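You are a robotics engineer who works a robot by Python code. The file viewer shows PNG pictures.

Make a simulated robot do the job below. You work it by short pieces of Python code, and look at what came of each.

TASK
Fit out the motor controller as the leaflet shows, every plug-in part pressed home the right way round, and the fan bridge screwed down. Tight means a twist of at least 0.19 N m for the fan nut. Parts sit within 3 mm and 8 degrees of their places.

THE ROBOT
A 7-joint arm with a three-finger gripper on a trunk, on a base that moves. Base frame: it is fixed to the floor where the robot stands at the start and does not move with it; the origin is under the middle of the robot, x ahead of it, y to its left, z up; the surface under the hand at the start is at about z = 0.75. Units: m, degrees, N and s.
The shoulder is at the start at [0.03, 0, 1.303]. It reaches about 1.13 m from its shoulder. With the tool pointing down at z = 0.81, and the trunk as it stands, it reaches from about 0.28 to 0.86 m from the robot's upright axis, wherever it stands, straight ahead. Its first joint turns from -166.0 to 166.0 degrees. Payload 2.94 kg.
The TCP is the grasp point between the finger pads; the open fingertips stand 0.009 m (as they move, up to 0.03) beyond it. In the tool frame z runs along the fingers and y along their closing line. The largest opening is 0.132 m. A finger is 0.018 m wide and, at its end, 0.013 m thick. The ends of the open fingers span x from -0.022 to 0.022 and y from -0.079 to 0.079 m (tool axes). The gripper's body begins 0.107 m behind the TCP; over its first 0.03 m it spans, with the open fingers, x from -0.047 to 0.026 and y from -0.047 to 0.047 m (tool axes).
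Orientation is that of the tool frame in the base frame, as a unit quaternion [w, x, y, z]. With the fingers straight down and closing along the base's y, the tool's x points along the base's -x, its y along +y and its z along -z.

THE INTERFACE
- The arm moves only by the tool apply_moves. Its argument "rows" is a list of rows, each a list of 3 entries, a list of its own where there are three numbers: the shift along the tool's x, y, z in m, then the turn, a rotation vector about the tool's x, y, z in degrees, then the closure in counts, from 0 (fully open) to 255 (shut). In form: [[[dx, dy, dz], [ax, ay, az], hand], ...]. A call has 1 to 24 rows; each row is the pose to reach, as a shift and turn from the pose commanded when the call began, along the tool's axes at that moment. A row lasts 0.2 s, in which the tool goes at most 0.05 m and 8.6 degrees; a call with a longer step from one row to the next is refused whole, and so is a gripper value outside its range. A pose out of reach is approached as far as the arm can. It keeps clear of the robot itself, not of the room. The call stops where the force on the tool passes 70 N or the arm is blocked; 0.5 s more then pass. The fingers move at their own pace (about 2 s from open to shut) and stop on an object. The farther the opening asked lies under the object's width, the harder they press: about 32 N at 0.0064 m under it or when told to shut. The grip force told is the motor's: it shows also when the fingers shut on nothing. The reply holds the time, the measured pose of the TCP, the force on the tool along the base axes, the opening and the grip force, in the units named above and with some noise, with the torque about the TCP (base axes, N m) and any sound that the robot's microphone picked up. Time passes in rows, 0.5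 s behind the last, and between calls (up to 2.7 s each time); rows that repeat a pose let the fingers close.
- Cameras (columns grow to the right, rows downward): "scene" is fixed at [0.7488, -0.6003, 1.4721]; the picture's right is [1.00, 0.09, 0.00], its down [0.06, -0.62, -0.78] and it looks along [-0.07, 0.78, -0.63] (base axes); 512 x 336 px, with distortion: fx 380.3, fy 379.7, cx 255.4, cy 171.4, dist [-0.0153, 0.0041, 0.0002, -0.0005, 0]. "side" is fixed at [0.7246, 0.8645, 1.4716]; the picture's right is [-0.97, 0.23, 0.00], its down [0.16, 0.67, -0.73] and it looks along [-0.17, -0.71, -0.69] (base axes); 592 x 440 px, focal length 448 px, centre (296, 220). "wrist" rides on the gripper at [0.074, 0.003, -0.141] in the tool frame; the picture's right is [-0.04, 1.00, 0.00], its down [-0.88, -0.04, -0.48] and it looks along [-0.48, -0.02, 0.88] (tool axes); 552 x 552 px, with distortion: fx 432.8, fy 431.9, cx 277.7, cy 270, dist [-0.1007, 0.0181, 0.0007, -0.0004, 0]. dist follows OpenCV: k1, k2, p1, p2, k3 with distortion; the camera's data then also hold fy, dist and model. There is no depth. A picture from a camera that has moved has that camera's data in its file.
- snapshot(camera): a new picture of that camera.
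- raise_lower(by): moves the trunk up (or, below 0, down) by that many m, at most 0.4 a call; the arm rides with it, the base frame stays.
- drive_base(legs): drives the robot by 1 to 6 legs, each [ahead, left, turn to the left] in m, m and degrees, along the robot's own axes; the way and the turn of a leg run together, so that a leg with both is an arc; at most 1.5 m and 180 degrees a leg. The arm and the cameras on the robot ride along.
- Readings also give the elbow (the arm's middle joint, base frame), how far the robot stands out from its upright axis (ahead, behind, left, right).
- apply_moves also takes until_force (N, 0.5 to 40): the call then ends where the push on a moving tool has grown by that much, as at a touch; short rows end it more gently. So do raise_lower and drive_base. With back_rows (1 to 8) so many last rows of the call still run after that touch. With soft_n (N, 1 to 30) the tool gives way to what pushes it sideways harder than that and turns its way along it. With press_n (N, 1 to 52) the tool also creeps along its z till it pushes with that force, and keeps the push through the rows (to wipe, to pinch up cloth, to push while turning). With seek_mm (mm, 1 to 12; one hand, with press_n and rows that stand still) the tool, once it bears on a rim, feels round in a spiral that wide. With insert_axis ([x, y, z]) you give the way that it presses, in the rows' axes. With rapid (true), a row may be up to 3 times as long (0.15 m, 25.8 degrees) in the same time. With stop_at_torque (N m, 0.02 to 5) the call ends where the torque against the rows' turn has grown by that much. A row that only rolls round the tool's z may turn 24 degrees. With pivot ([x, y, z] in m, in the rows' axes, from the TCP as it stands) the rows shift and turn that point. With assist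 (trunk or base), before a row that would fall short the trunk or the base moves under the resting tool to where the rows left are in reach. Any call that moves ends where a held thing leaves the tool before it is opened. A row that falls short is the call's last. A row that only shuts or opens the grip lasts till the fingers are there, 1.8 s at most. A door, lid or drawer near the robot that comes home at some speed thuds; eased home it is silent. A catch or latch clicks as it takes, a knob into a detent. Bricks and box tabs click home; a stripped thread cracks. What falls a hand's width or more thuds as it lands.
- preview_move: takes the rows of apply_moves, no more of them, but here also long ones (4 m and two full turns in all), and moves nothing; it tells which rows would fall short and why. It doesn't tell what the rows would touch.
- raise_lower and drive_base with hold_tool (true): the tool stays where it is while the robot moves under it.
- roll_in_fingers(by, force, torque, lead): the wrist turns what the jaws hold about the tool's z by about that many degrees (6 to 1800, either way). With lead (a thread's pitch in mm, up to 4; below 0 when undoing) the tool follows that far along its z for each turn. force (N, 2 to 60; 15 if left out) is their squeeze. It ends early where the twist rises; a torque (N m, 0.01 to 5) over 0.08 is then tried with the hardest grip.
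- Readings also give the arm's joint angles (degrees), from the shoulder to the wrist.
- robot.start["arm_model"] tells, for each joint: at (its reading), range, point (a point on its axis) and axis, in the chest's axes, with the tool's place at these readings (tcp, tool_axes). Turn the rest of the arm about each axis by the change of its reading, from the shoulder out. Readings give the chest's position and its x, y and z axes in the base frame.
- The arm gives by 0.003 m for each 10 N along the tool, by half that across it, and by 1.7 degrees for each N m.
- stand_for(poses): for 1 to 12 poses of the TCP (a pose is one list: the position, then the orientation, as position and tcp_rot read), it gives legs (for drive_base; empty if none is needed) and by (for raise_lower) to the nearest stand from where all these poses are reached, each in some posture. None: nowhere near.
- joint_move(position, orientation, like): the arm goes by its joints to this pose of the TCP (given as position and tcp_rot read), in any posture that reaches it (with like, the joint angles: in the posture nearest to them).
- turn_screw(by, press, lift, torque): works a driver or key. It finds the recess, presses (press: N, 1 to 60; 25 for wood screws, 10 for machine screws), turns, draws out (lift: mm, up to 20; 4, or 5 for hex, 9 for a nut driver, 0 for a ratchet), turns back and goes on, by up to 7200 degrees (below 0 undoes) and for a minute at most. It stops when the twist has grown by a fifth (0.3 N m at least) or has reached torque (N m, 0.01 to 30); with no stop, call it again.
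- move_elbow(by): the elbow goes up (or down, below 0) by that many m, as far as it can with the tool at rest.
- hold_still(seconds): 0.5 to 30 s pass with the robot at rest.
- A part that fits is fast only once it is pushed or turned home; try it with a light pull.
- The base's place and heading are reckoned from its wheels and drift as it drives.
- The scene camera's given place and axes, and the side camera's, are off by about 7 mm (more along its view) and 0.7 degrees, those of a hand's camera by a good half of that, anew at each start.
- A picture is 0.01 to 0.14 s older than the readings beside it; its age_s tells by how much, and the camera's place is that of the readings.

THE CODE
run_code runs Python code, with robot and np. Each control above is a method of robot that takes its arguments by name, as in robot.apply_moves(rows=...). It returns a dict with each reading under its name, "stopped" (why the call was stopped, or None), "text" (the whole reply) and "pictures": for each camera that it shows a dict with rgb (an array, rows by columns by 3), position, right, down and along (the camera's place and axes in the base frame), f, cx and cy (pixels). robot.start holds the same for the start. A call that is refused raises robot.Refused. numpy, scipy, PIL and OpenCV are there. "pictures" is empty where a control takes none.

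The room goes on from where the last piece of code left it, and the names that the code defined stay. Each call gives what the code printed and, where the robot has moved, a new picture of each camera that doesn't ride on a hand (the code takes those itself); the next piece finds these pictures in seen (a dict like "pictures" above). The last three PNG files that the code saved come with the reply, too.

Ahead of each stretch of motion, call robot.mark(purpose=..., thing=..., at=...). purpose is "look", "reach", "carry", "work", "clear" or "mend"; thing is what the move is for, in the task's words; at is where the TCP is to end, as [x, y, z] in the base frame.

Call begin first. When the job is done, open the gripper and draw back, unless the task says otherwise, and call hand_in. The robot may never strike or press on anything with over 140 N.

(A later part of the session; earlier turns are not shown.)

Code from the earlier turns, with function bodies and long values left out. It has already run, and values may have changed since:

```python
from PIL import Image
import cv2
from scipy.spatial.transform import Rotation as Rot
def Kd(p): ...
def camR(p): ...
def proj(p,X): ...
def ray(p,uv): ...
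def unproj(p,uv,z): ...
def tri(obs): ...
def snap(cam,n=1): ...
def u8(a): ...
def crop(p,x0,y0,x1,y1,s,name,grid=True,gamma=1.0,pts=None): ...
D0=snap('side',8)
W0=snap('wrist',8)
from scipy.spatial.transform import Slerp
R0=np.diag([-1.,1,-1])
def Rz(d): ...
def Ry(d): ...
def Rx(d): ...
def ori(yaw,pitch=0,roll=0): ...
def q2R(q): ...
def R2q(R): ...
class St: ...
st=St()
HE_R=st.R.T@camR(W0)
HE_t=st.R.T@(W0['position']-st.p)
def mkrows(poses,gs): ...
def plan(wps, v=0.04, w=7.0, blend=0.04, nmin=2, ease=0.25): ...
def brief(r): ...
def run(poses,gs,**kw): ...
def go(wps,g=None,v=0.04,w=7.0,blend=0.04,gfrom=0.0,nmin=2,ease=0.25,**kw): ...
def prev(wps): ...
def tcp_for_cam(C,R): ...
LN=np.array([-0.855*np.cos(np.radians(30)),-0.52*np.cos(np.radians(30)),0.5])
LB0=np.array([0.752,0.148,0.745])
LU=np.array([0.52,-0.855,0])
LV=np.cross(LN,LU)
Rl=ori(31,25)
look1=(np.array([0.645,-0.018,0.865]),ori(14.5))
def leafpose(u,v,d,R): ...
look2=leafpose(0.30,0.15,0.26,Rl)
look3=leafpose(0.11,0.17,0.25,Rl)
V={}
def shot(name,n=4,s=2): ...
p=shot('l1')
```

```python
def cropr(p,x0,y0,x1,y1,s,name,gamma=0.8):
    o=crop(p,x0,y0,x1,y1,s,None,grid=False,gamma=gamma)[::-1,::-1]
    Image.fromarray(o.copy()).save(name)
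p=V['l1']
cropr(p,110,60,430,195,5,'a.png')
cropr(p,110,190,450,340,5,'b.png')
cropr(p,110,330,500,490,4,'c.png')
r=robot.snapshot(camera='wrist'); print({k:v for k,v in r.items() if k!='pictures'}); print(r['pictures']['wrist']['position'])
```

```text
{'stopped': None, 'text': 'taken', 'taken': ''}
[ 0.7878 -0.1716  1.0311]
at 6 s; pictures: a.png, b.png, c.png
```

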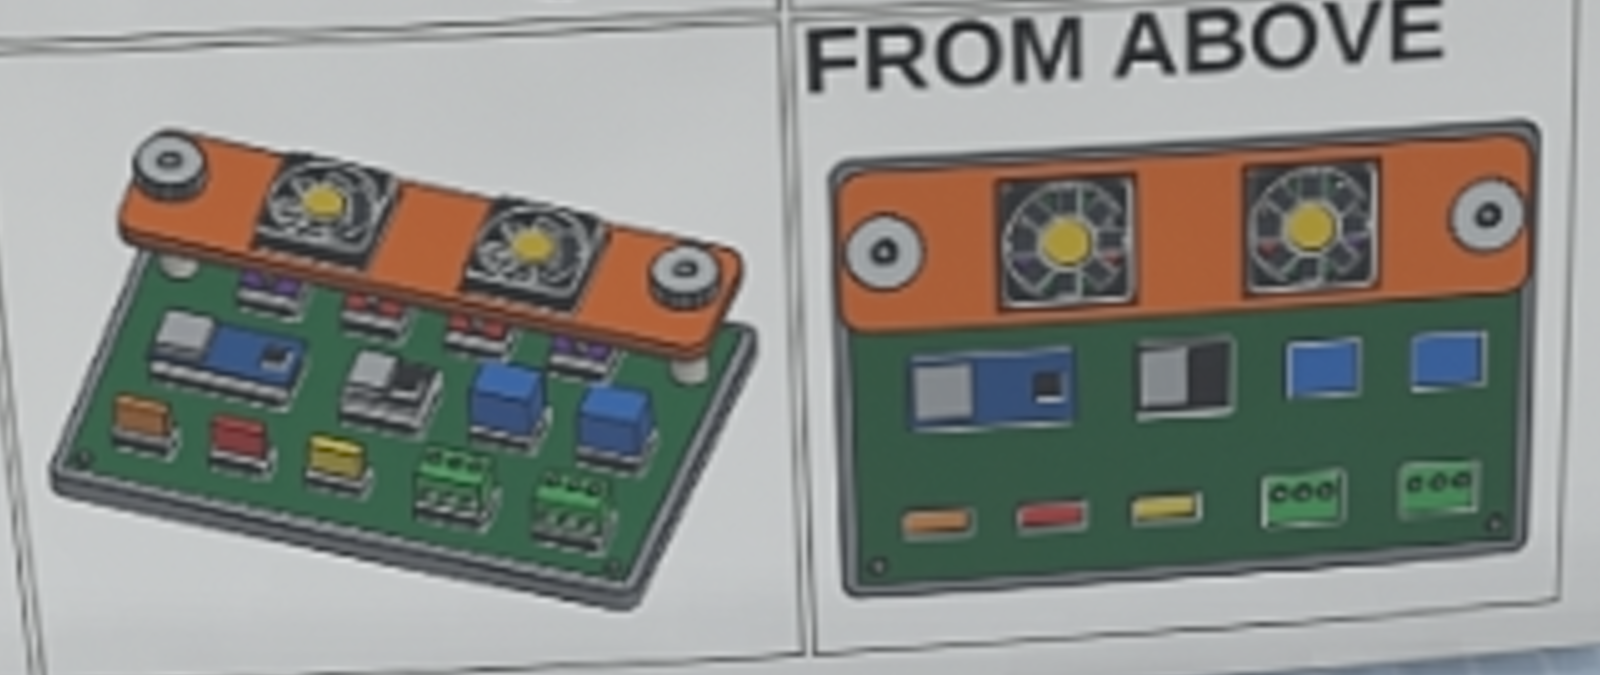

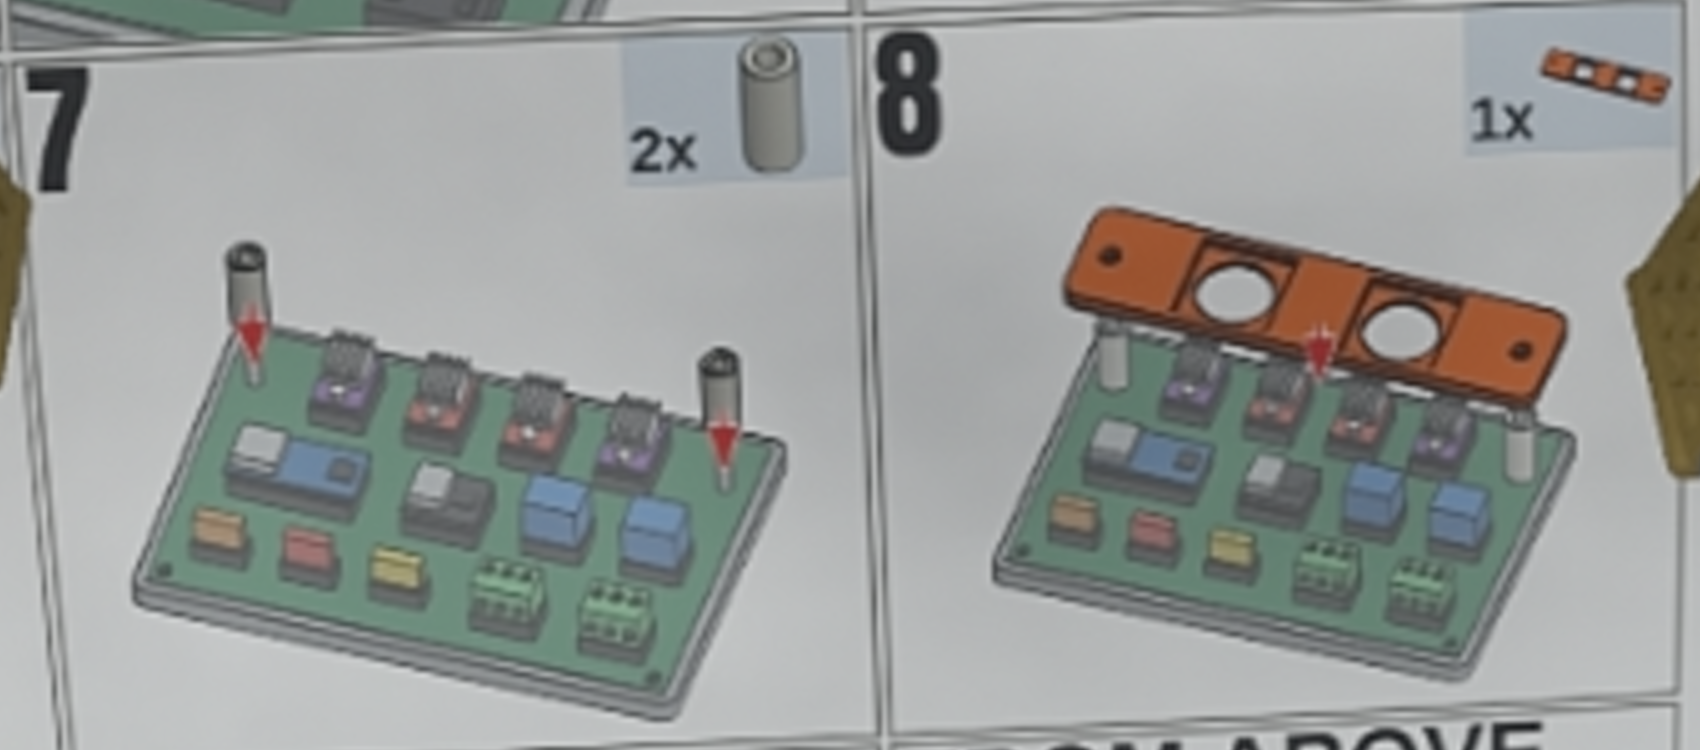

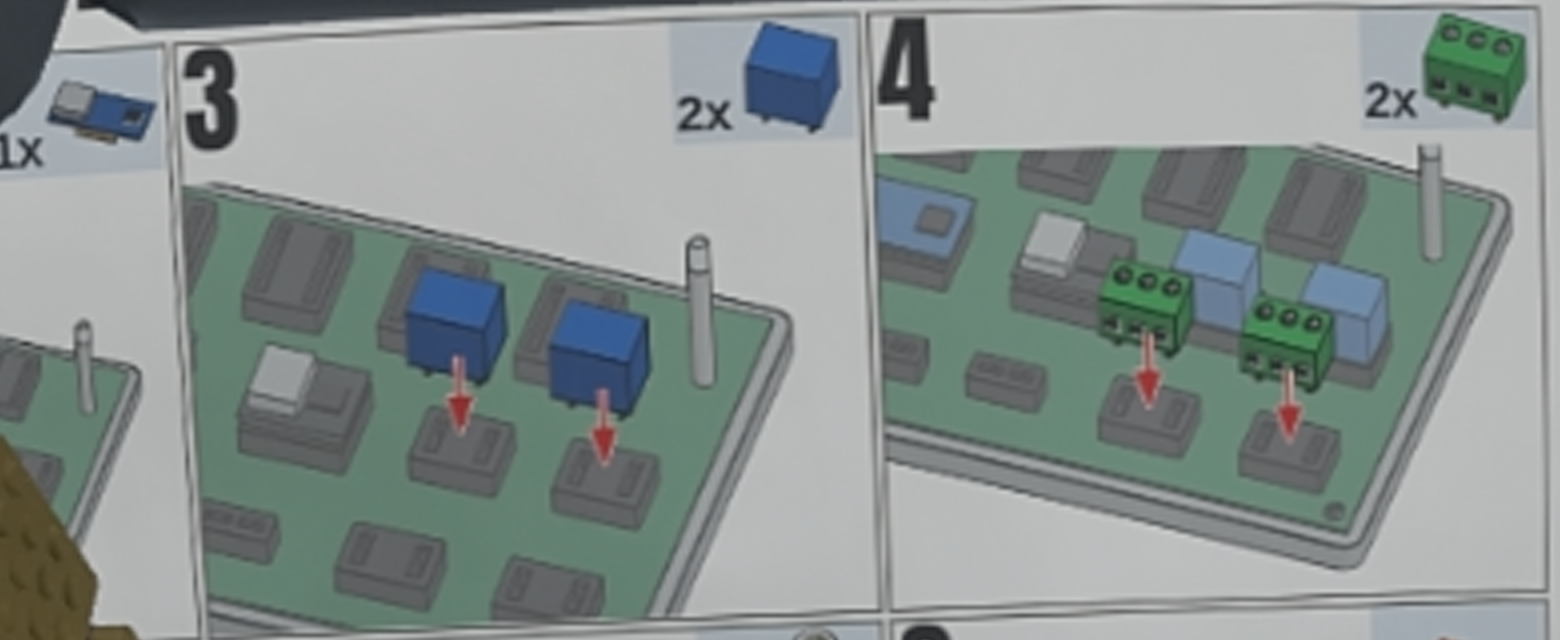

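```python
robot.mark(purpose='look',thing='leaflet',at=[float(x) for x in look3[0]])
r=go([look3])
p=shot('l2'); print(p['pt'],st.p, R2q(p['Rt']), r['tcp_rot'], R2q(st.R))
print(r['text']); print({k:(v['position'] if 'position' in v else None) for k,v in r['pictures'].items()})
r=robot.hold_still(seconds=0.5); brief(r)
p=shot('l2b'); print(p['pt'],R2q(p['Rt']), r['tcp_rot'])
a=cv2.cvtColor(V['l2']['rgb'],cv2.COLOR_RGB2GRAY)[60:400,130:430]; b=cv2.cvtColor(V['l2b']['rgb'],cv2.COLOR_RGB2GRAY)[60:400,130:430]
print(cv2.phaseCorrelate(a,b))
cropr(p,120,140,460,460,4.5,'a.png')
```

```text
t 8.8 p [0.8149, 0.0613, 0.9462] yaw 30.88 z [ 0.3631  0.2178 -0.9059] F [-0.4, 0.7, -0.2] M [-0.01, 0.0, -0.01] w 0.132 ff 0.0 stop None
    joint angles: [-0.2, 44.5, 29.4, 66.2, 36.3, 21.4, -62.6]
    joints allow a turn about the tool's z of: [240.0, -120.0]
[0.8156 0.0629 0.9469] [0.8171 0.0621 0.9452] [np.float64(0.2090377474063881), np.float64(-0.26029634695374115), np.float64(0.9408734982700774), np.float64(0.057498627590817836)] [0.209, -0.26, 0.941, 0.058] [np.float64(0.20856780327147345), np.float64(-0.26090375951441735), np.float64(0.9407885638067505), np.float64(0.05784097094782345)]
time_s: 8.8
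position: [0.8149, 0.0613, 0.9462]
tcp_rot: [0.209, -0.26, 0.941, 0.058]
contact_force: [-0.4, 0.7, -0.2]
moment: [-0.01, 0.0, -0.01]
gripper_width: 0.132
finger_force: 0.0
joint angles: [-0.2, 44.5, 29.4, 66.2, 36.3, 21.4, -62.6]
elbow: [0.4133, 0.0015, 1.4874]
joints allow a turn about the tool's z of: [240.0, -120.0]
trunk travel left (down, up): [-0.367, 0.173]
robot x, y, heading: [0.0006, -0.0015, 0.2]
stands out: [0.866, 0.27, 0.277, 0.27]
chest position: [0.0091, 0.0022, 1.3028]
chest axes: [[1.0, 0.0001, -0.0065], [-0.0001, 1.0, -0.0011], [0.0065, 0.0011, 1.0]]
{}
t 9.3 p [0.8149, 0.0614, 0.9461] yaw 30.88 z [ 0.3631  0.2178 -0.9059] F [0.2, -0.2, 0.1] M [-0.01, 0.0, -0.02] w 0.132 ff 0.1 stop None
    mean force: [0.13, -0.39, 0.11]
    joint angles: [-0.2, 44.5, 29.4, 66.2, 36.2, 21.4, -62.6]
[0.8155 0.0629 0.9467] [np.float64(0.20889719905409415), np.float64(-0.26043849831936605), np.float64(0.9408676053324976), np.float64(0.05746214455099504)] [0.209, -0.26, 0.941, 0.058]
((0.29783864875415134, 0.31337663288803697), 0.9932579499703866)
at 9 s; pictures: scene, side, w.png, a.png
```

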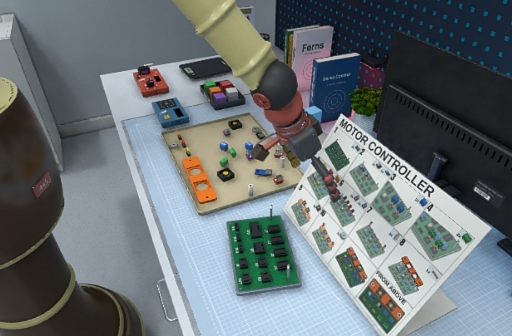

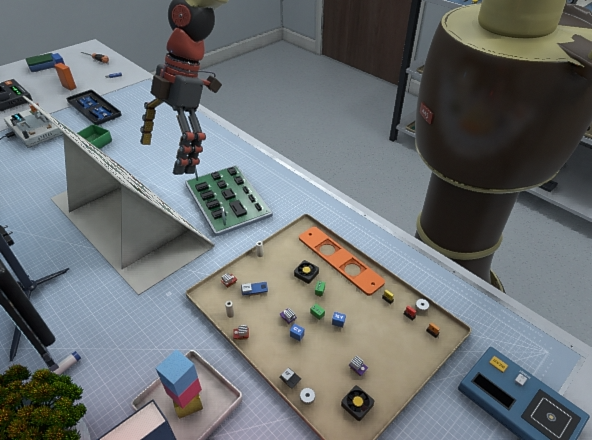

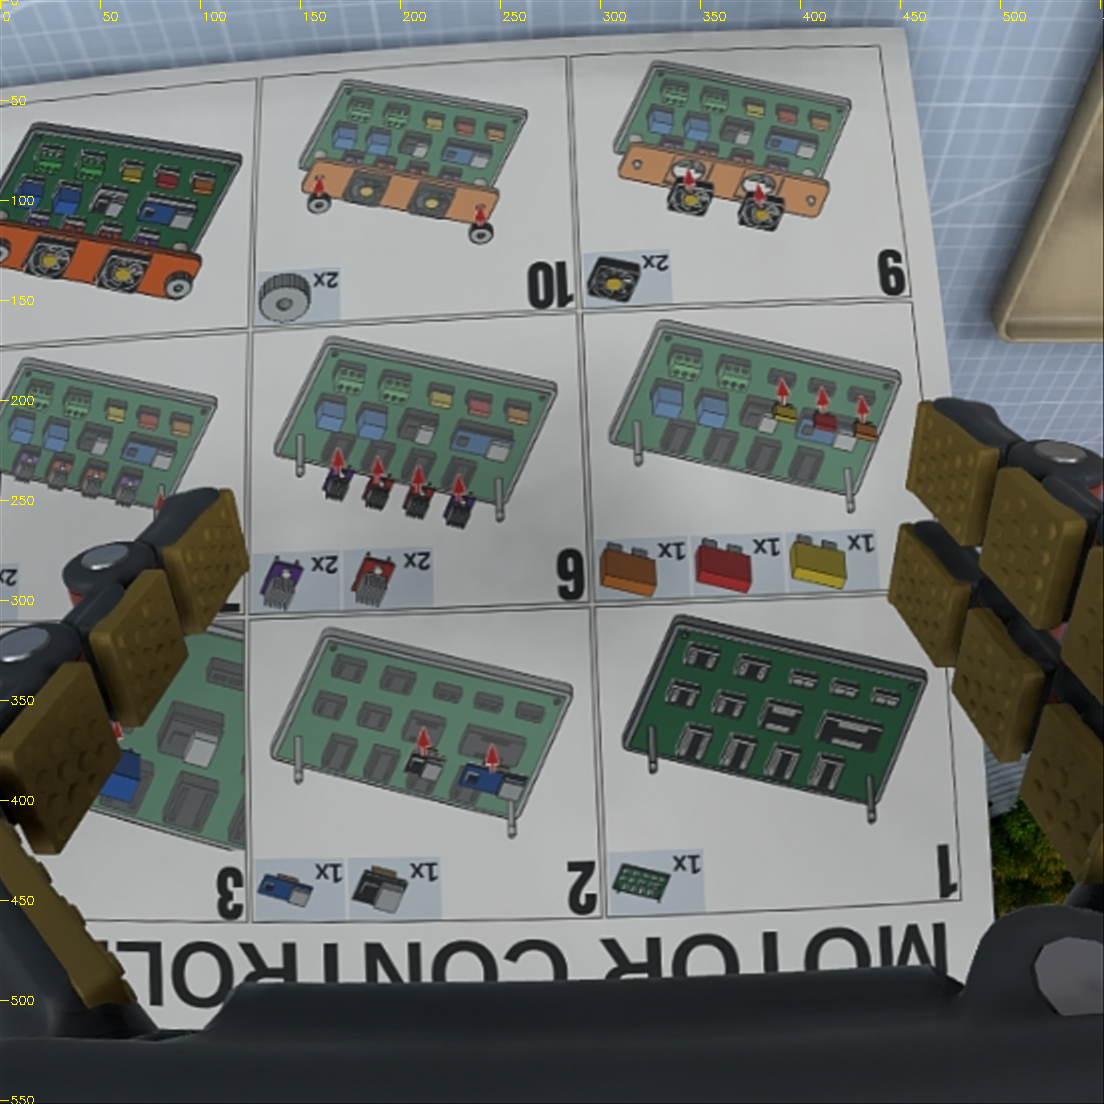

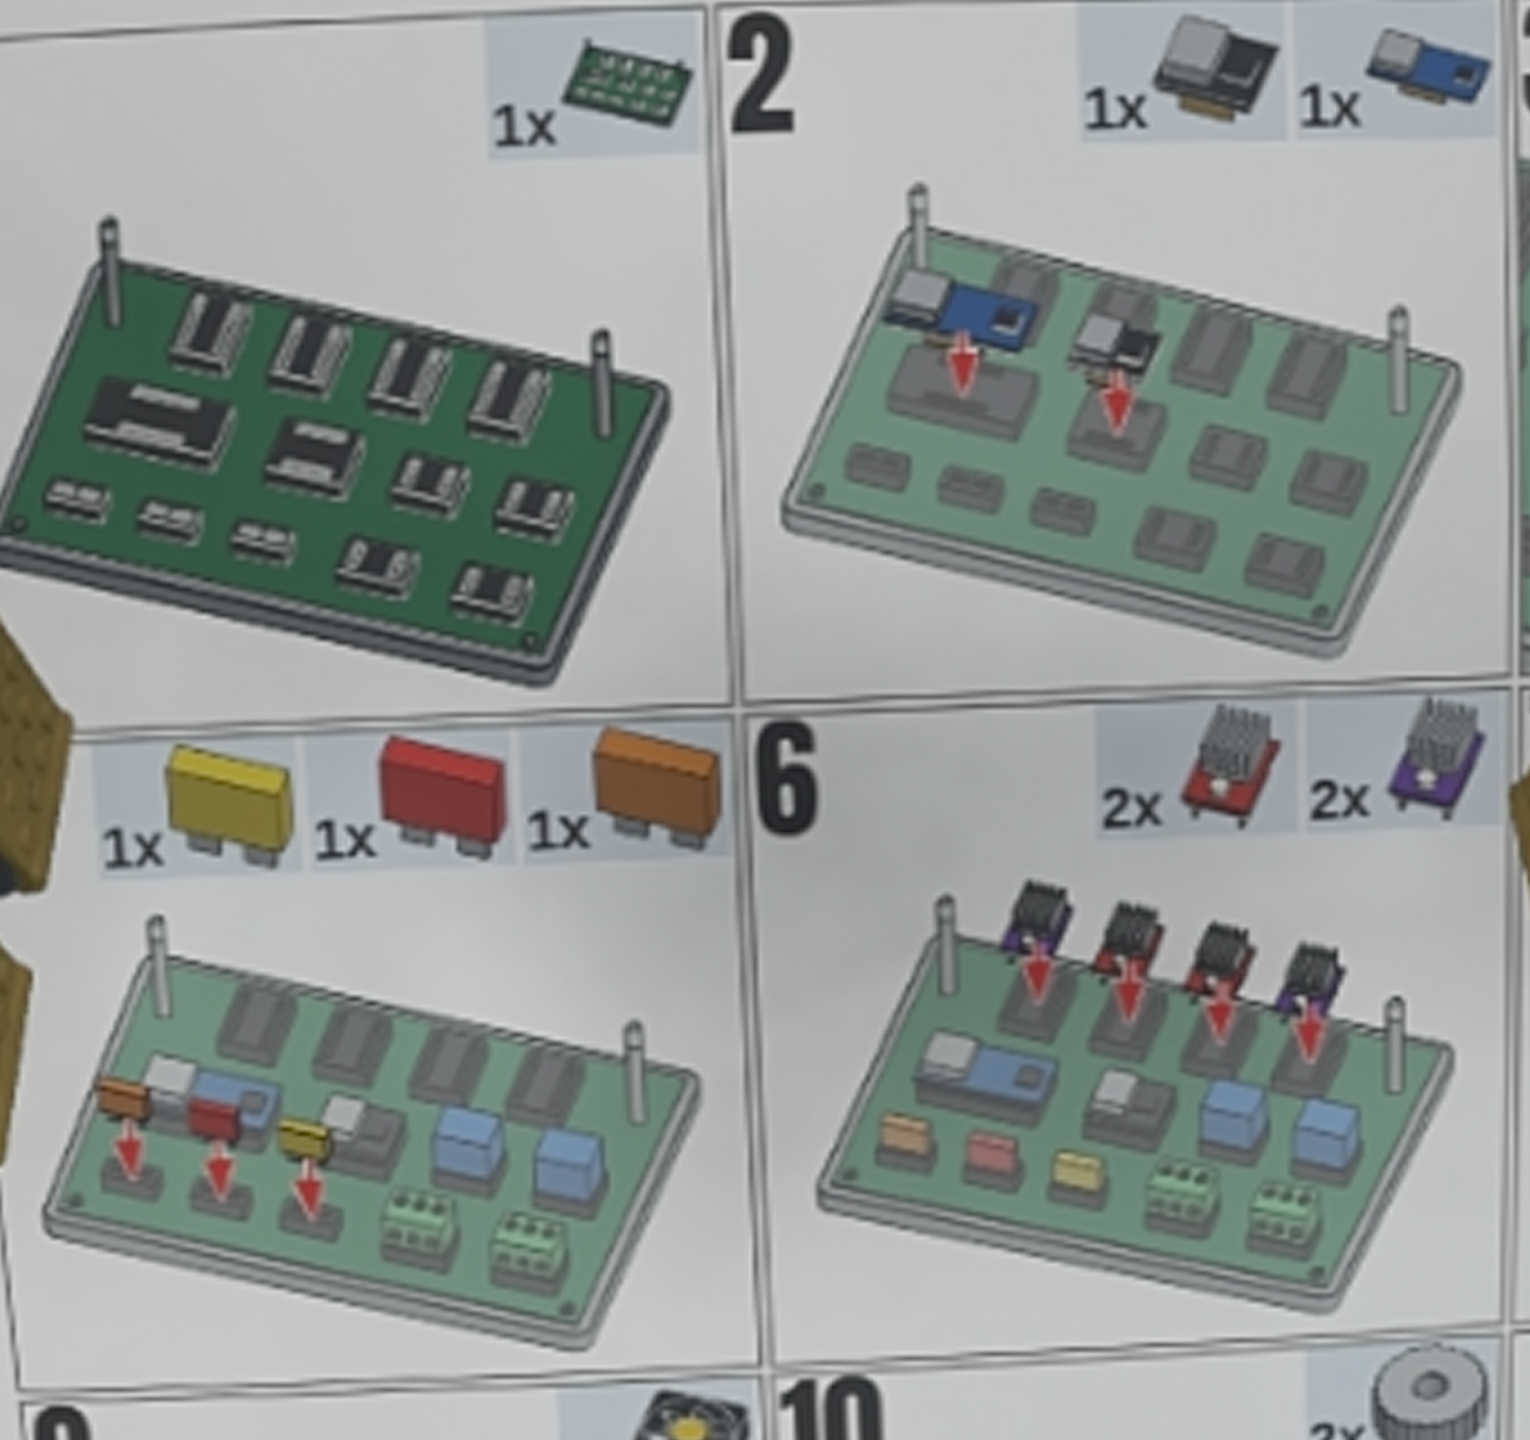

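```python
crop(D0,205,230,345,350,10,'a.png',gamma=0.8)
crop(D0,270,280,450,430,8,'b.png',gamma=0.8)
sp={'cpu':(254.5,288),'rf':(290,377),'k_a':(338.5,318),'k_b':(297,331),'t_a':(320,287),'t_b':(317,310.5),'fy':(388,295),'fr':(410.5,311),'fo':(433,328),
 'red_a':(228.5,280),'red_b':(241,333),'pur_a':(288,316),'pur_b':(358,367),'sp_a':(259.5,250),'sp_b':(229,310),'fan_a':(306,269),'fan_b':(357.5,401),'nut_a':(422,304),'nut_b':(307,395),'bridge':(341.5,260)}
for k,v in sp.items(): print(k,unproj(D0,v,0.762)[0])
print(unproj(D0,[(241.5,288),(267,286.5)],0.762))
```

```text
cpu [0.6759 0.3083 0.762 ]
rf [0.6493 0.5073 0.762 ]
k_a [0.5349 0.4143 0.762 ]
k_b [0.617  0.4235 0.762 ]
t_a [0.5488 0.3362 0.762 ]
t_b [0.5695 0.3887 0.762 ]
fy [0.4248 0.3861 0.762 ]
fr [0.3975 0.4311 0.762 ]
fo [0.3728 0.4755 0.762 ]
red_a [0.7234 0.2761 0.762 ]
red_b [0.7169 0.4038 0.762 ]
pur_a [0.6258 0.388  0.762 ]
pur_b [0.5322 0.5167 0.762 ]
sp_a [0.6482 0.2097 0.762 ]
sp_b [0.7317 0.3487 0.762 ]
fan_a [0.5643 0.2845 0.762 ]
fan_b [0.5526 0.5727 0.762 ]
nut_a [0.3694 0.4213 0.762 ]
nut_b [0.6293 0.5441 0.762 ]
bridge [0.4856 0.278  0.762 ]
[[0.7009 0.3022 0.762 ]
 [0.651  0.3104 0.762 ]]
at 9 s; pictures: a.png, b.png
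```

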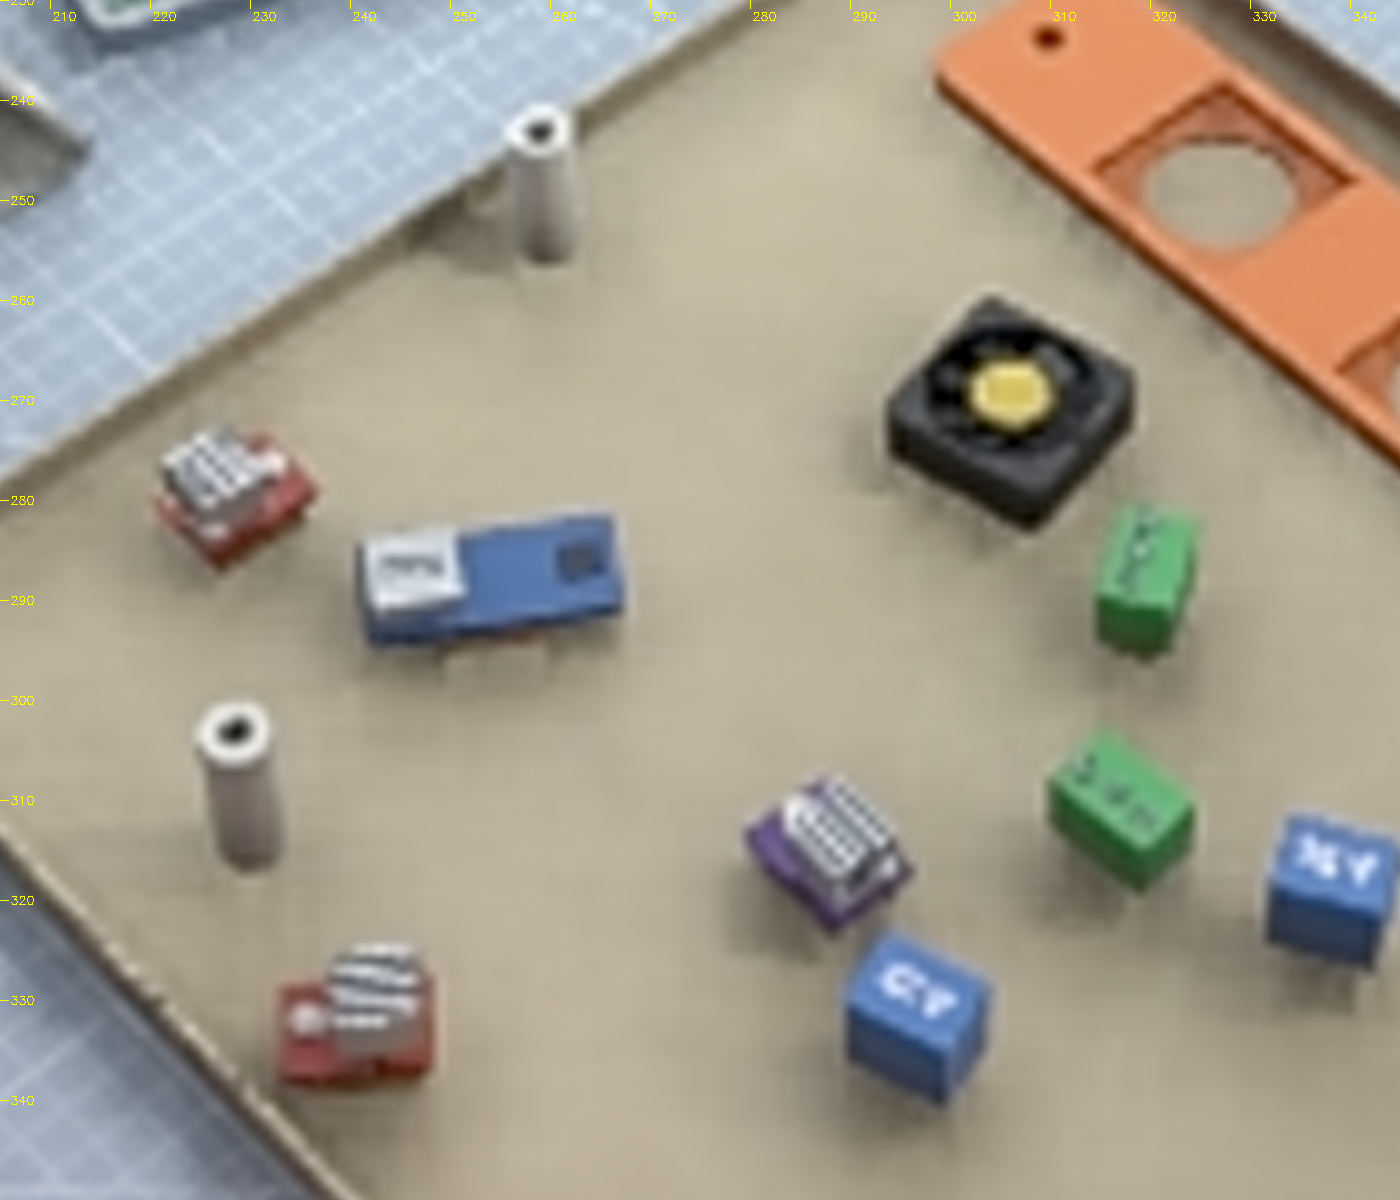

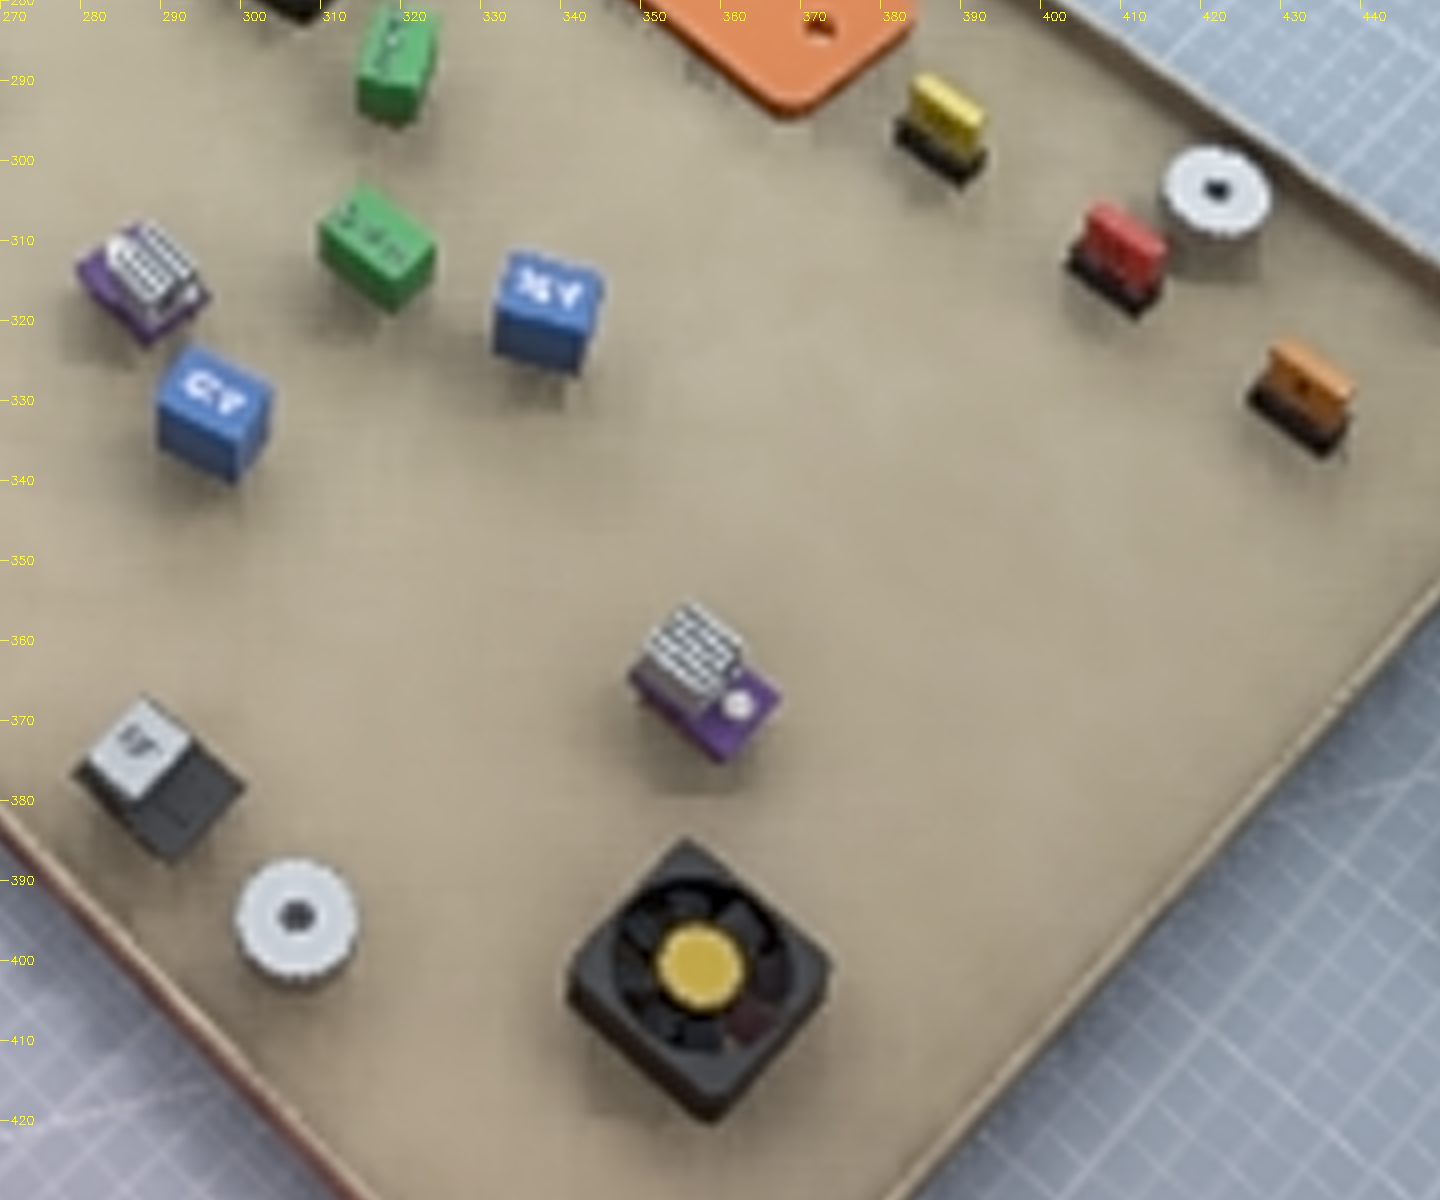

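```python
robot.mark(purpose='reach',thing='CPU module',at=[0.683,0.295,0.79])
r=go([(np.array([0.70,0.17,0.935]),ori(10,8)),(np.array([0.675,0.296,0.875]),ori(-9))],g=150,gfrom=0.2)
def shot(name,n=4,s=2):
    p=snap('wrist',n); p['Rt']=camR(p)@HE_R.T; p['pt']=p['position']-p['Rt']@HE_t; V[name]=p
    p['rp']=np.array(st.last['position']); p['rq']=np.array(st.last['tcp_rot']); p['cp']=st.p.copy(); p['cR']=st.R.copy(); p['w']=st.last['gripper_width']; p['j']=st.last['joint angles']
    if s: crop(p,0,0,552,552,s,'w.png')
    print(name,'pic',p['pt'],'cmd',st.p,'read',p['rp'],'rot err',Rot.from_matrix(p['Rt']@st.R.T).as_rotvec(degrees=True))
    return p
p=shot('c1')
```

```text
t 11.8 p [0.6733, 0.2954, 0.8763] yaw -9.06 z [-0.0025 -0.0058 -1.    ] F [-0.4, -0.2, -0.1] M [0.02, 0.03, -0.02] w 0.0542 ff 0.1 stop None
    joint angles: [-24.7, 55.8, 18.8, 67.0, -0.3, 38.3, 33.9]
    joints allow a turn about the tool's z of: [130.0, -200.0]
c1 pic [0.6725 0.2971 0.877 ] cmd [0.675 0.296 0.875] read [0.6733 0.2954 0.8763] rot err [-0.1947  0.143   0.0337]
at 12 s; pictures: scene, side, w.png
```

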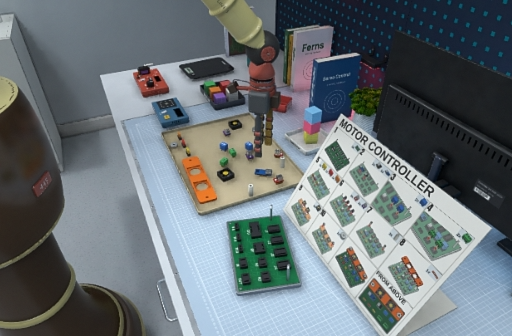

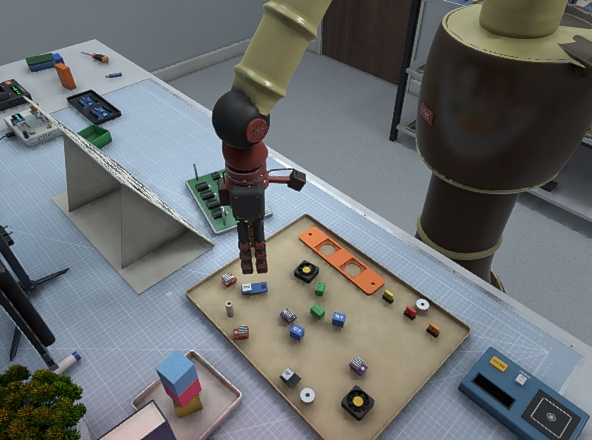

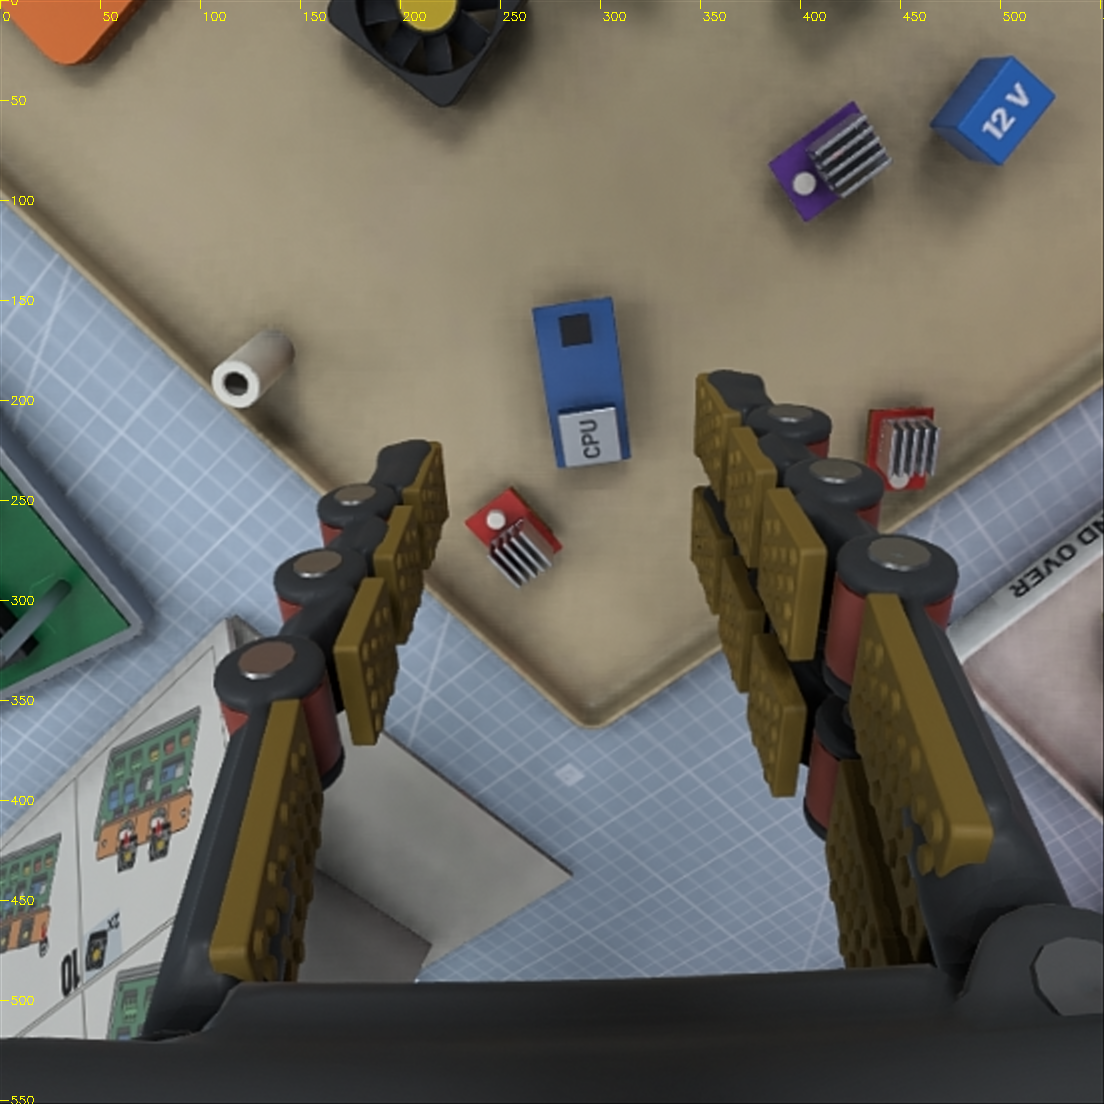

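```python
W0['Rt']=camR(W0)@HE_R.T; W0['pt']=W0['position']-W0['Rt']@HE_t; W0['rp']=np.array(robot.start['position']); V['w0']=W0
V['b1']['rp']=np.array([0.6429,-0.0194,0.8659]); V['l1']['rp']=np.array([0.9002,-0.1103,0.9341]); V['l2']['rp']=np.array([0.8149,0.0613,0.9462]); V['l2b']['rp']=np.array([0.8149,0.0614,0.9461])
def rect(p,c,ang,z,w,h,res,img=None):
    # top view: picture right = direction ang-90 (u), picture up = direction ang (v)
    a=np.radians(ang); ev=np.array([np.cos(a),np.sin(a)]); eu=np.array([np.sin(a),-np.cos(a)])
    W=int(round(w/res));H=int(round(h/res))
    U,Vv=np.meshgrid((np.arange(W)-W/2)*res,-(np.arange(H)-H/2)*res)
    X=np.c_[c[0]+U.ravel()*eu[0]+Vv.ravel()*ev[0],c[1]+U.ravel()*eu[1]+Vv.ravel()*ev[1],np.full(U.size,z)]
    uv=proj(p,X).astype(np.float32)
    Xc=(X-p['position'])@camR(p); bad=(Xc[:,2]<0.01)|(np.hypot(Xc[:,0],Xc[:,1])>1.15*Xc[:,2]); uv[bad]=-10
    return cv2.remap((p['rgb'] if img is None else img).astype(np.float32),uv[:,0].reshape(H,W),uv[:,1].reshape(H,W),cv2.INTER_CUBIC)
ims=[u8(rect(V[k],(0.74,0.03),30,0.75,0.7,0.5,0.0008)) for k in ['w0','b1','l1','c1']]
Image.fromarray(np.vstack([np.hstack(ims[:2]),np.hstack(ims[2:])])).save('a.png')
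```

```text
at 12 s; pictures: a.png
```

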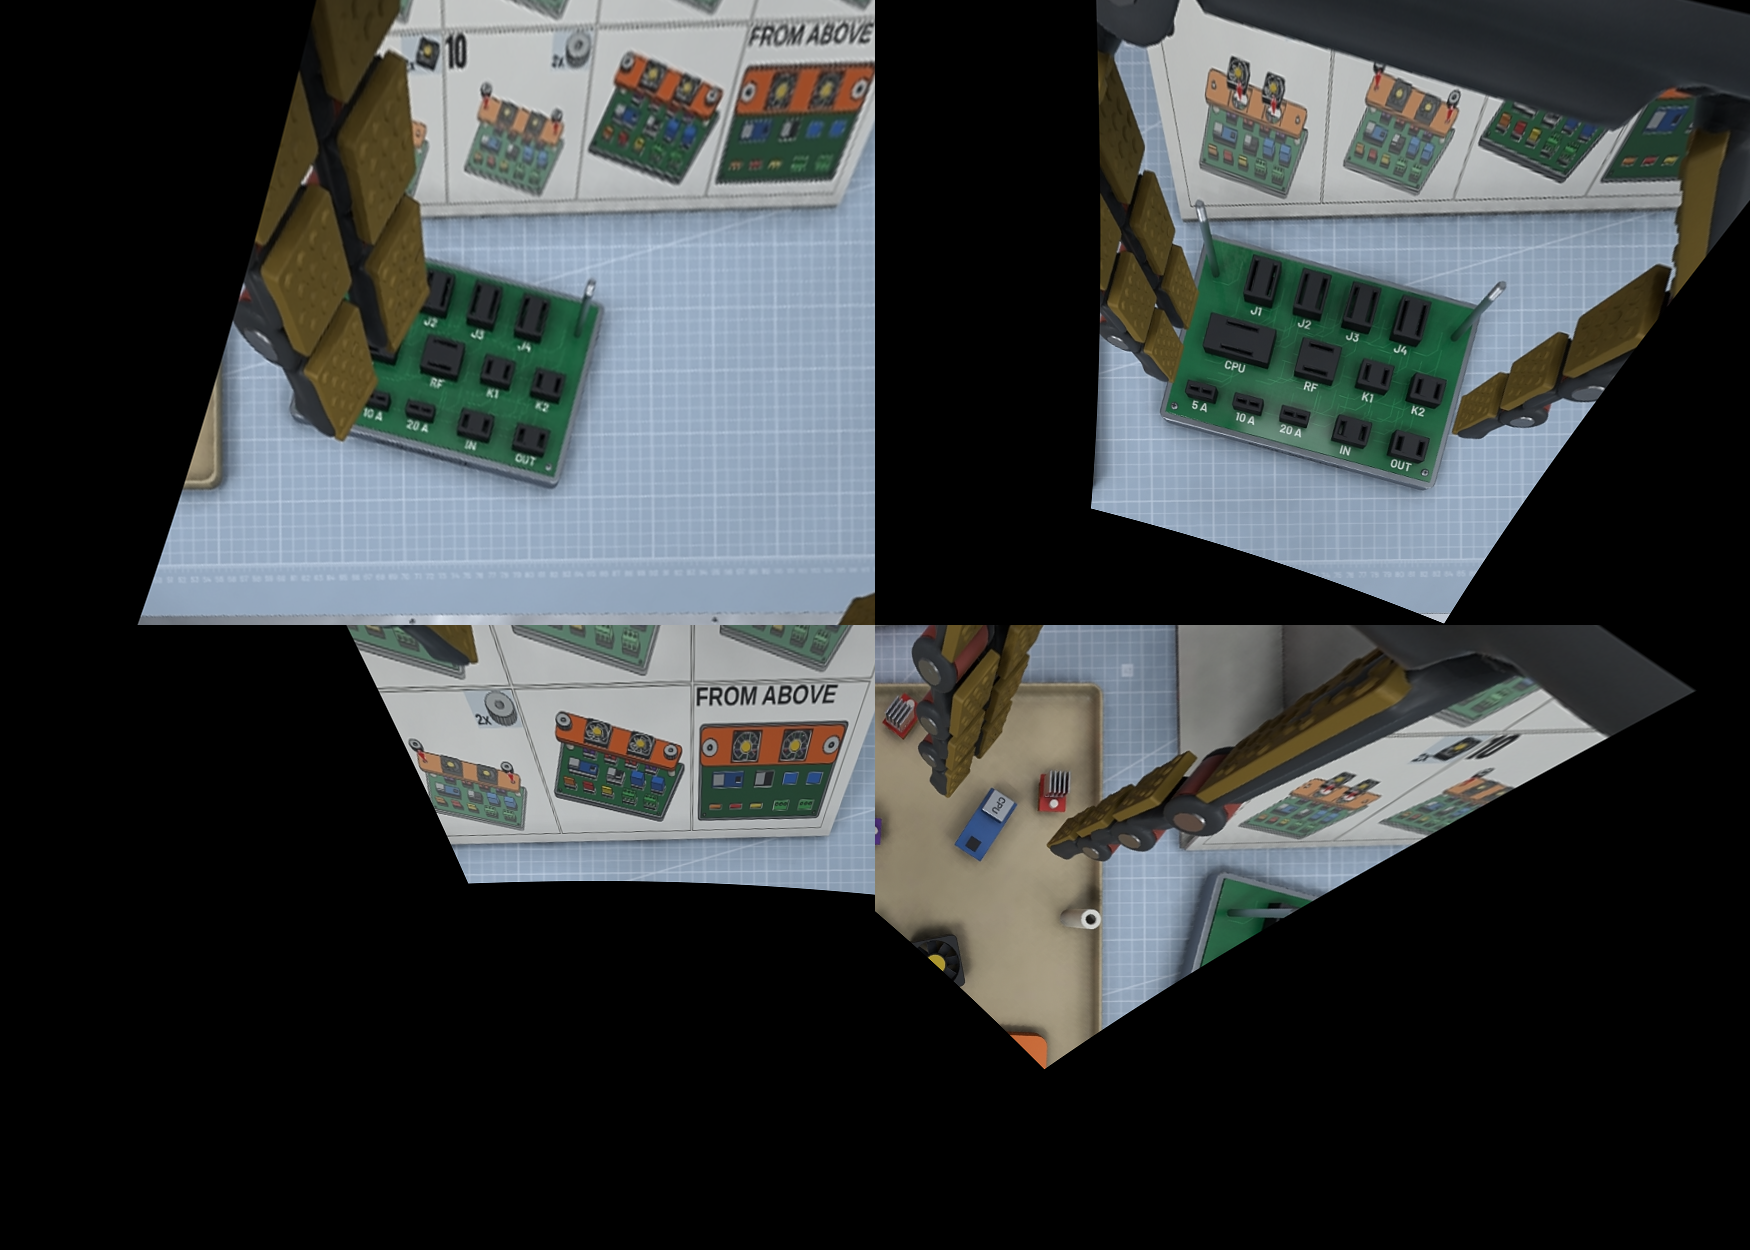

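```python
from scipy import ndimage as ndi
def matmask(p):
    a=p['rgb'].astype(np.float32); a=cv2.GaussianBlur(a,(0,0),1.0)
    r,g,b=a[...,0],a[...,1],a[...,2]
    m=(b>r*1.10)&(b<r*1.6)&(g>r*1.02)&(b>g*1.04)&(b>105)&(r>80)
    m=ndi.binary_closing(m,iterations=1); m=ndi.binary_opening(m,iterations=3)
    return m
def crossings(p,z=0.75,ang=30.6,res=0.0005):
    m=matmask(p); ys,xs=np.nonzero(m[::4,::4])
    if len(xs)<30: return np.zeros((0,2)),np.zeros(0),np.zeros(0)
    Xs=unproj(p,np.c_[xs*4,ys*4],z); d=np.linalg.norm(Xs-p['position'],axis=1); Xs=Xs[(d<0.62)&(Xs[:,2]<1)]
    a=np.radians(ang); ev=np.array([np.cos(a),np.sin(a)]); eu=np.array([np.sin(a),-np.cos(a)])
    U=Xs[:,:2]@eu; Vv=Xs[:,:2]@ev; c=eu*(U.max()+U.min())/2+ev*(Vv.max()+Vv.min())/2
    w=U.max()-U.min()+0.01; h=Vv.max()-Vv.min()+0.01
    g=rect(p,c,ang,z,w,h,res,np.log(p['rgb'][...,0]+1.0)); mm=rect(p,c,ang,z,w,h,res,m.astype(np.float32))>0.99
    mm=ndi.binary_erosion(mm,iterations=int(0.004/res))
    gx=-ndi.gaussian_filter(g,(0.0025/res,0.0009/res),order=(0,2)); gy=-ndi.gaussian_filter(g,(0.0009/res,0.0025/res),order=(2,0))
    s=np.sqrt(np.maximum(gx,0)*np.maximum(gy,0))*mm
    mx=(s==ndi.maximum_filter(s,int(0.009/res)))&(s>0.0006)
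    out=[];sx=[];sy=[]
    H,W=g.shape
    for y,x in zip(*np.nonzero(mx)):
        if x<4 or y<4 or x>W-5 or y>H-5: continue
        x1=x-2+np.argmax(gx[y,x-2:x+3]); y1=y-2+np.argmax(gy[y-2:y+3,x])
        a0,a1,a2=gx[y,x1-1:x1+2]; b0,b1,b2=gy[y1-1:y1+2,x]
        if a1<max(a0,a2) or b1<max(b0,b2): continue
        xx=x1+0.5*(a0-a2)/(a0-2*a1+a2); yy=y1+0.5*(b0-b2)/(b0-2*b1+b2)
        P=c+eu*(xx-W/2)*res-ev*(yy-H/2)*res; out.append([P[0],P[1],z]); sx.append(a1); sy.append(b1)
    if not out: return np.zeros((0,2)),np.zeros(0),np.zeros(0)
    return proj(p,np.array(out)),np.array(sx),np.array(sy)
CR={}
for k in ['w0','b1','l1','l2b','c1']:
    CR[k]=crossings(V[k]); print(k,len(CR[k][0]))
ims=[crop(V[k],0,0,552,552,1.5,None,pts=CR[k][0]) for k in ['w0','b1','l1','c1']]
Image.fromarray(np.vstack([np.hstack(ims[:2]),np.hstack(ims[2:])])).save('a.png')
for k in CR:
    X=unproj(V[k],CR[k][0],0.75)
    for ax in (0,1):
        best=[]
        for ang in np.arange(29,32.5,0.05):
            a=np.radians(ang); e=np.array([np.sin(a),-np.cos(a)]) if ax==0 else np.array([np.cos(a),np.sin(a)])
            t=X[:,:2]@e
            for pt in np.arange(0.0095,0.0105,0.00001):
                zz=np.exp(2j*np.pi*t/pt).mean(); best.append((abs(zz),ang,pt))
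        print(k,ax,np.array(max(best))*[1,1,1000])
```

```text
w0 1915
b1 569
l1 364
l2b 148
c1 413
w0 0 [ 0.5348 30.75    9.96  ]
w0 1 [ 0.556 30.85  10.01 ]
b1 0 [ 0.8761 30.55    9.92  ]
b1 1 [ 0.9055 30.7     9.97  ]
l1 0 [ 0.9267 30.5     9.87  ]
l1 1 [ 0.8514 30.65    9.93  ]
l2b 0 [ 0.765 31.7    9.86 ]
l2b 1 [ 0.8232 31.     10.06  ]
c1 0 [ 0.9144 30.5     9.92  ]
c1 1 [ 0.8318 30.95    9.94  ]
at 12 s; pictures: a.png
```

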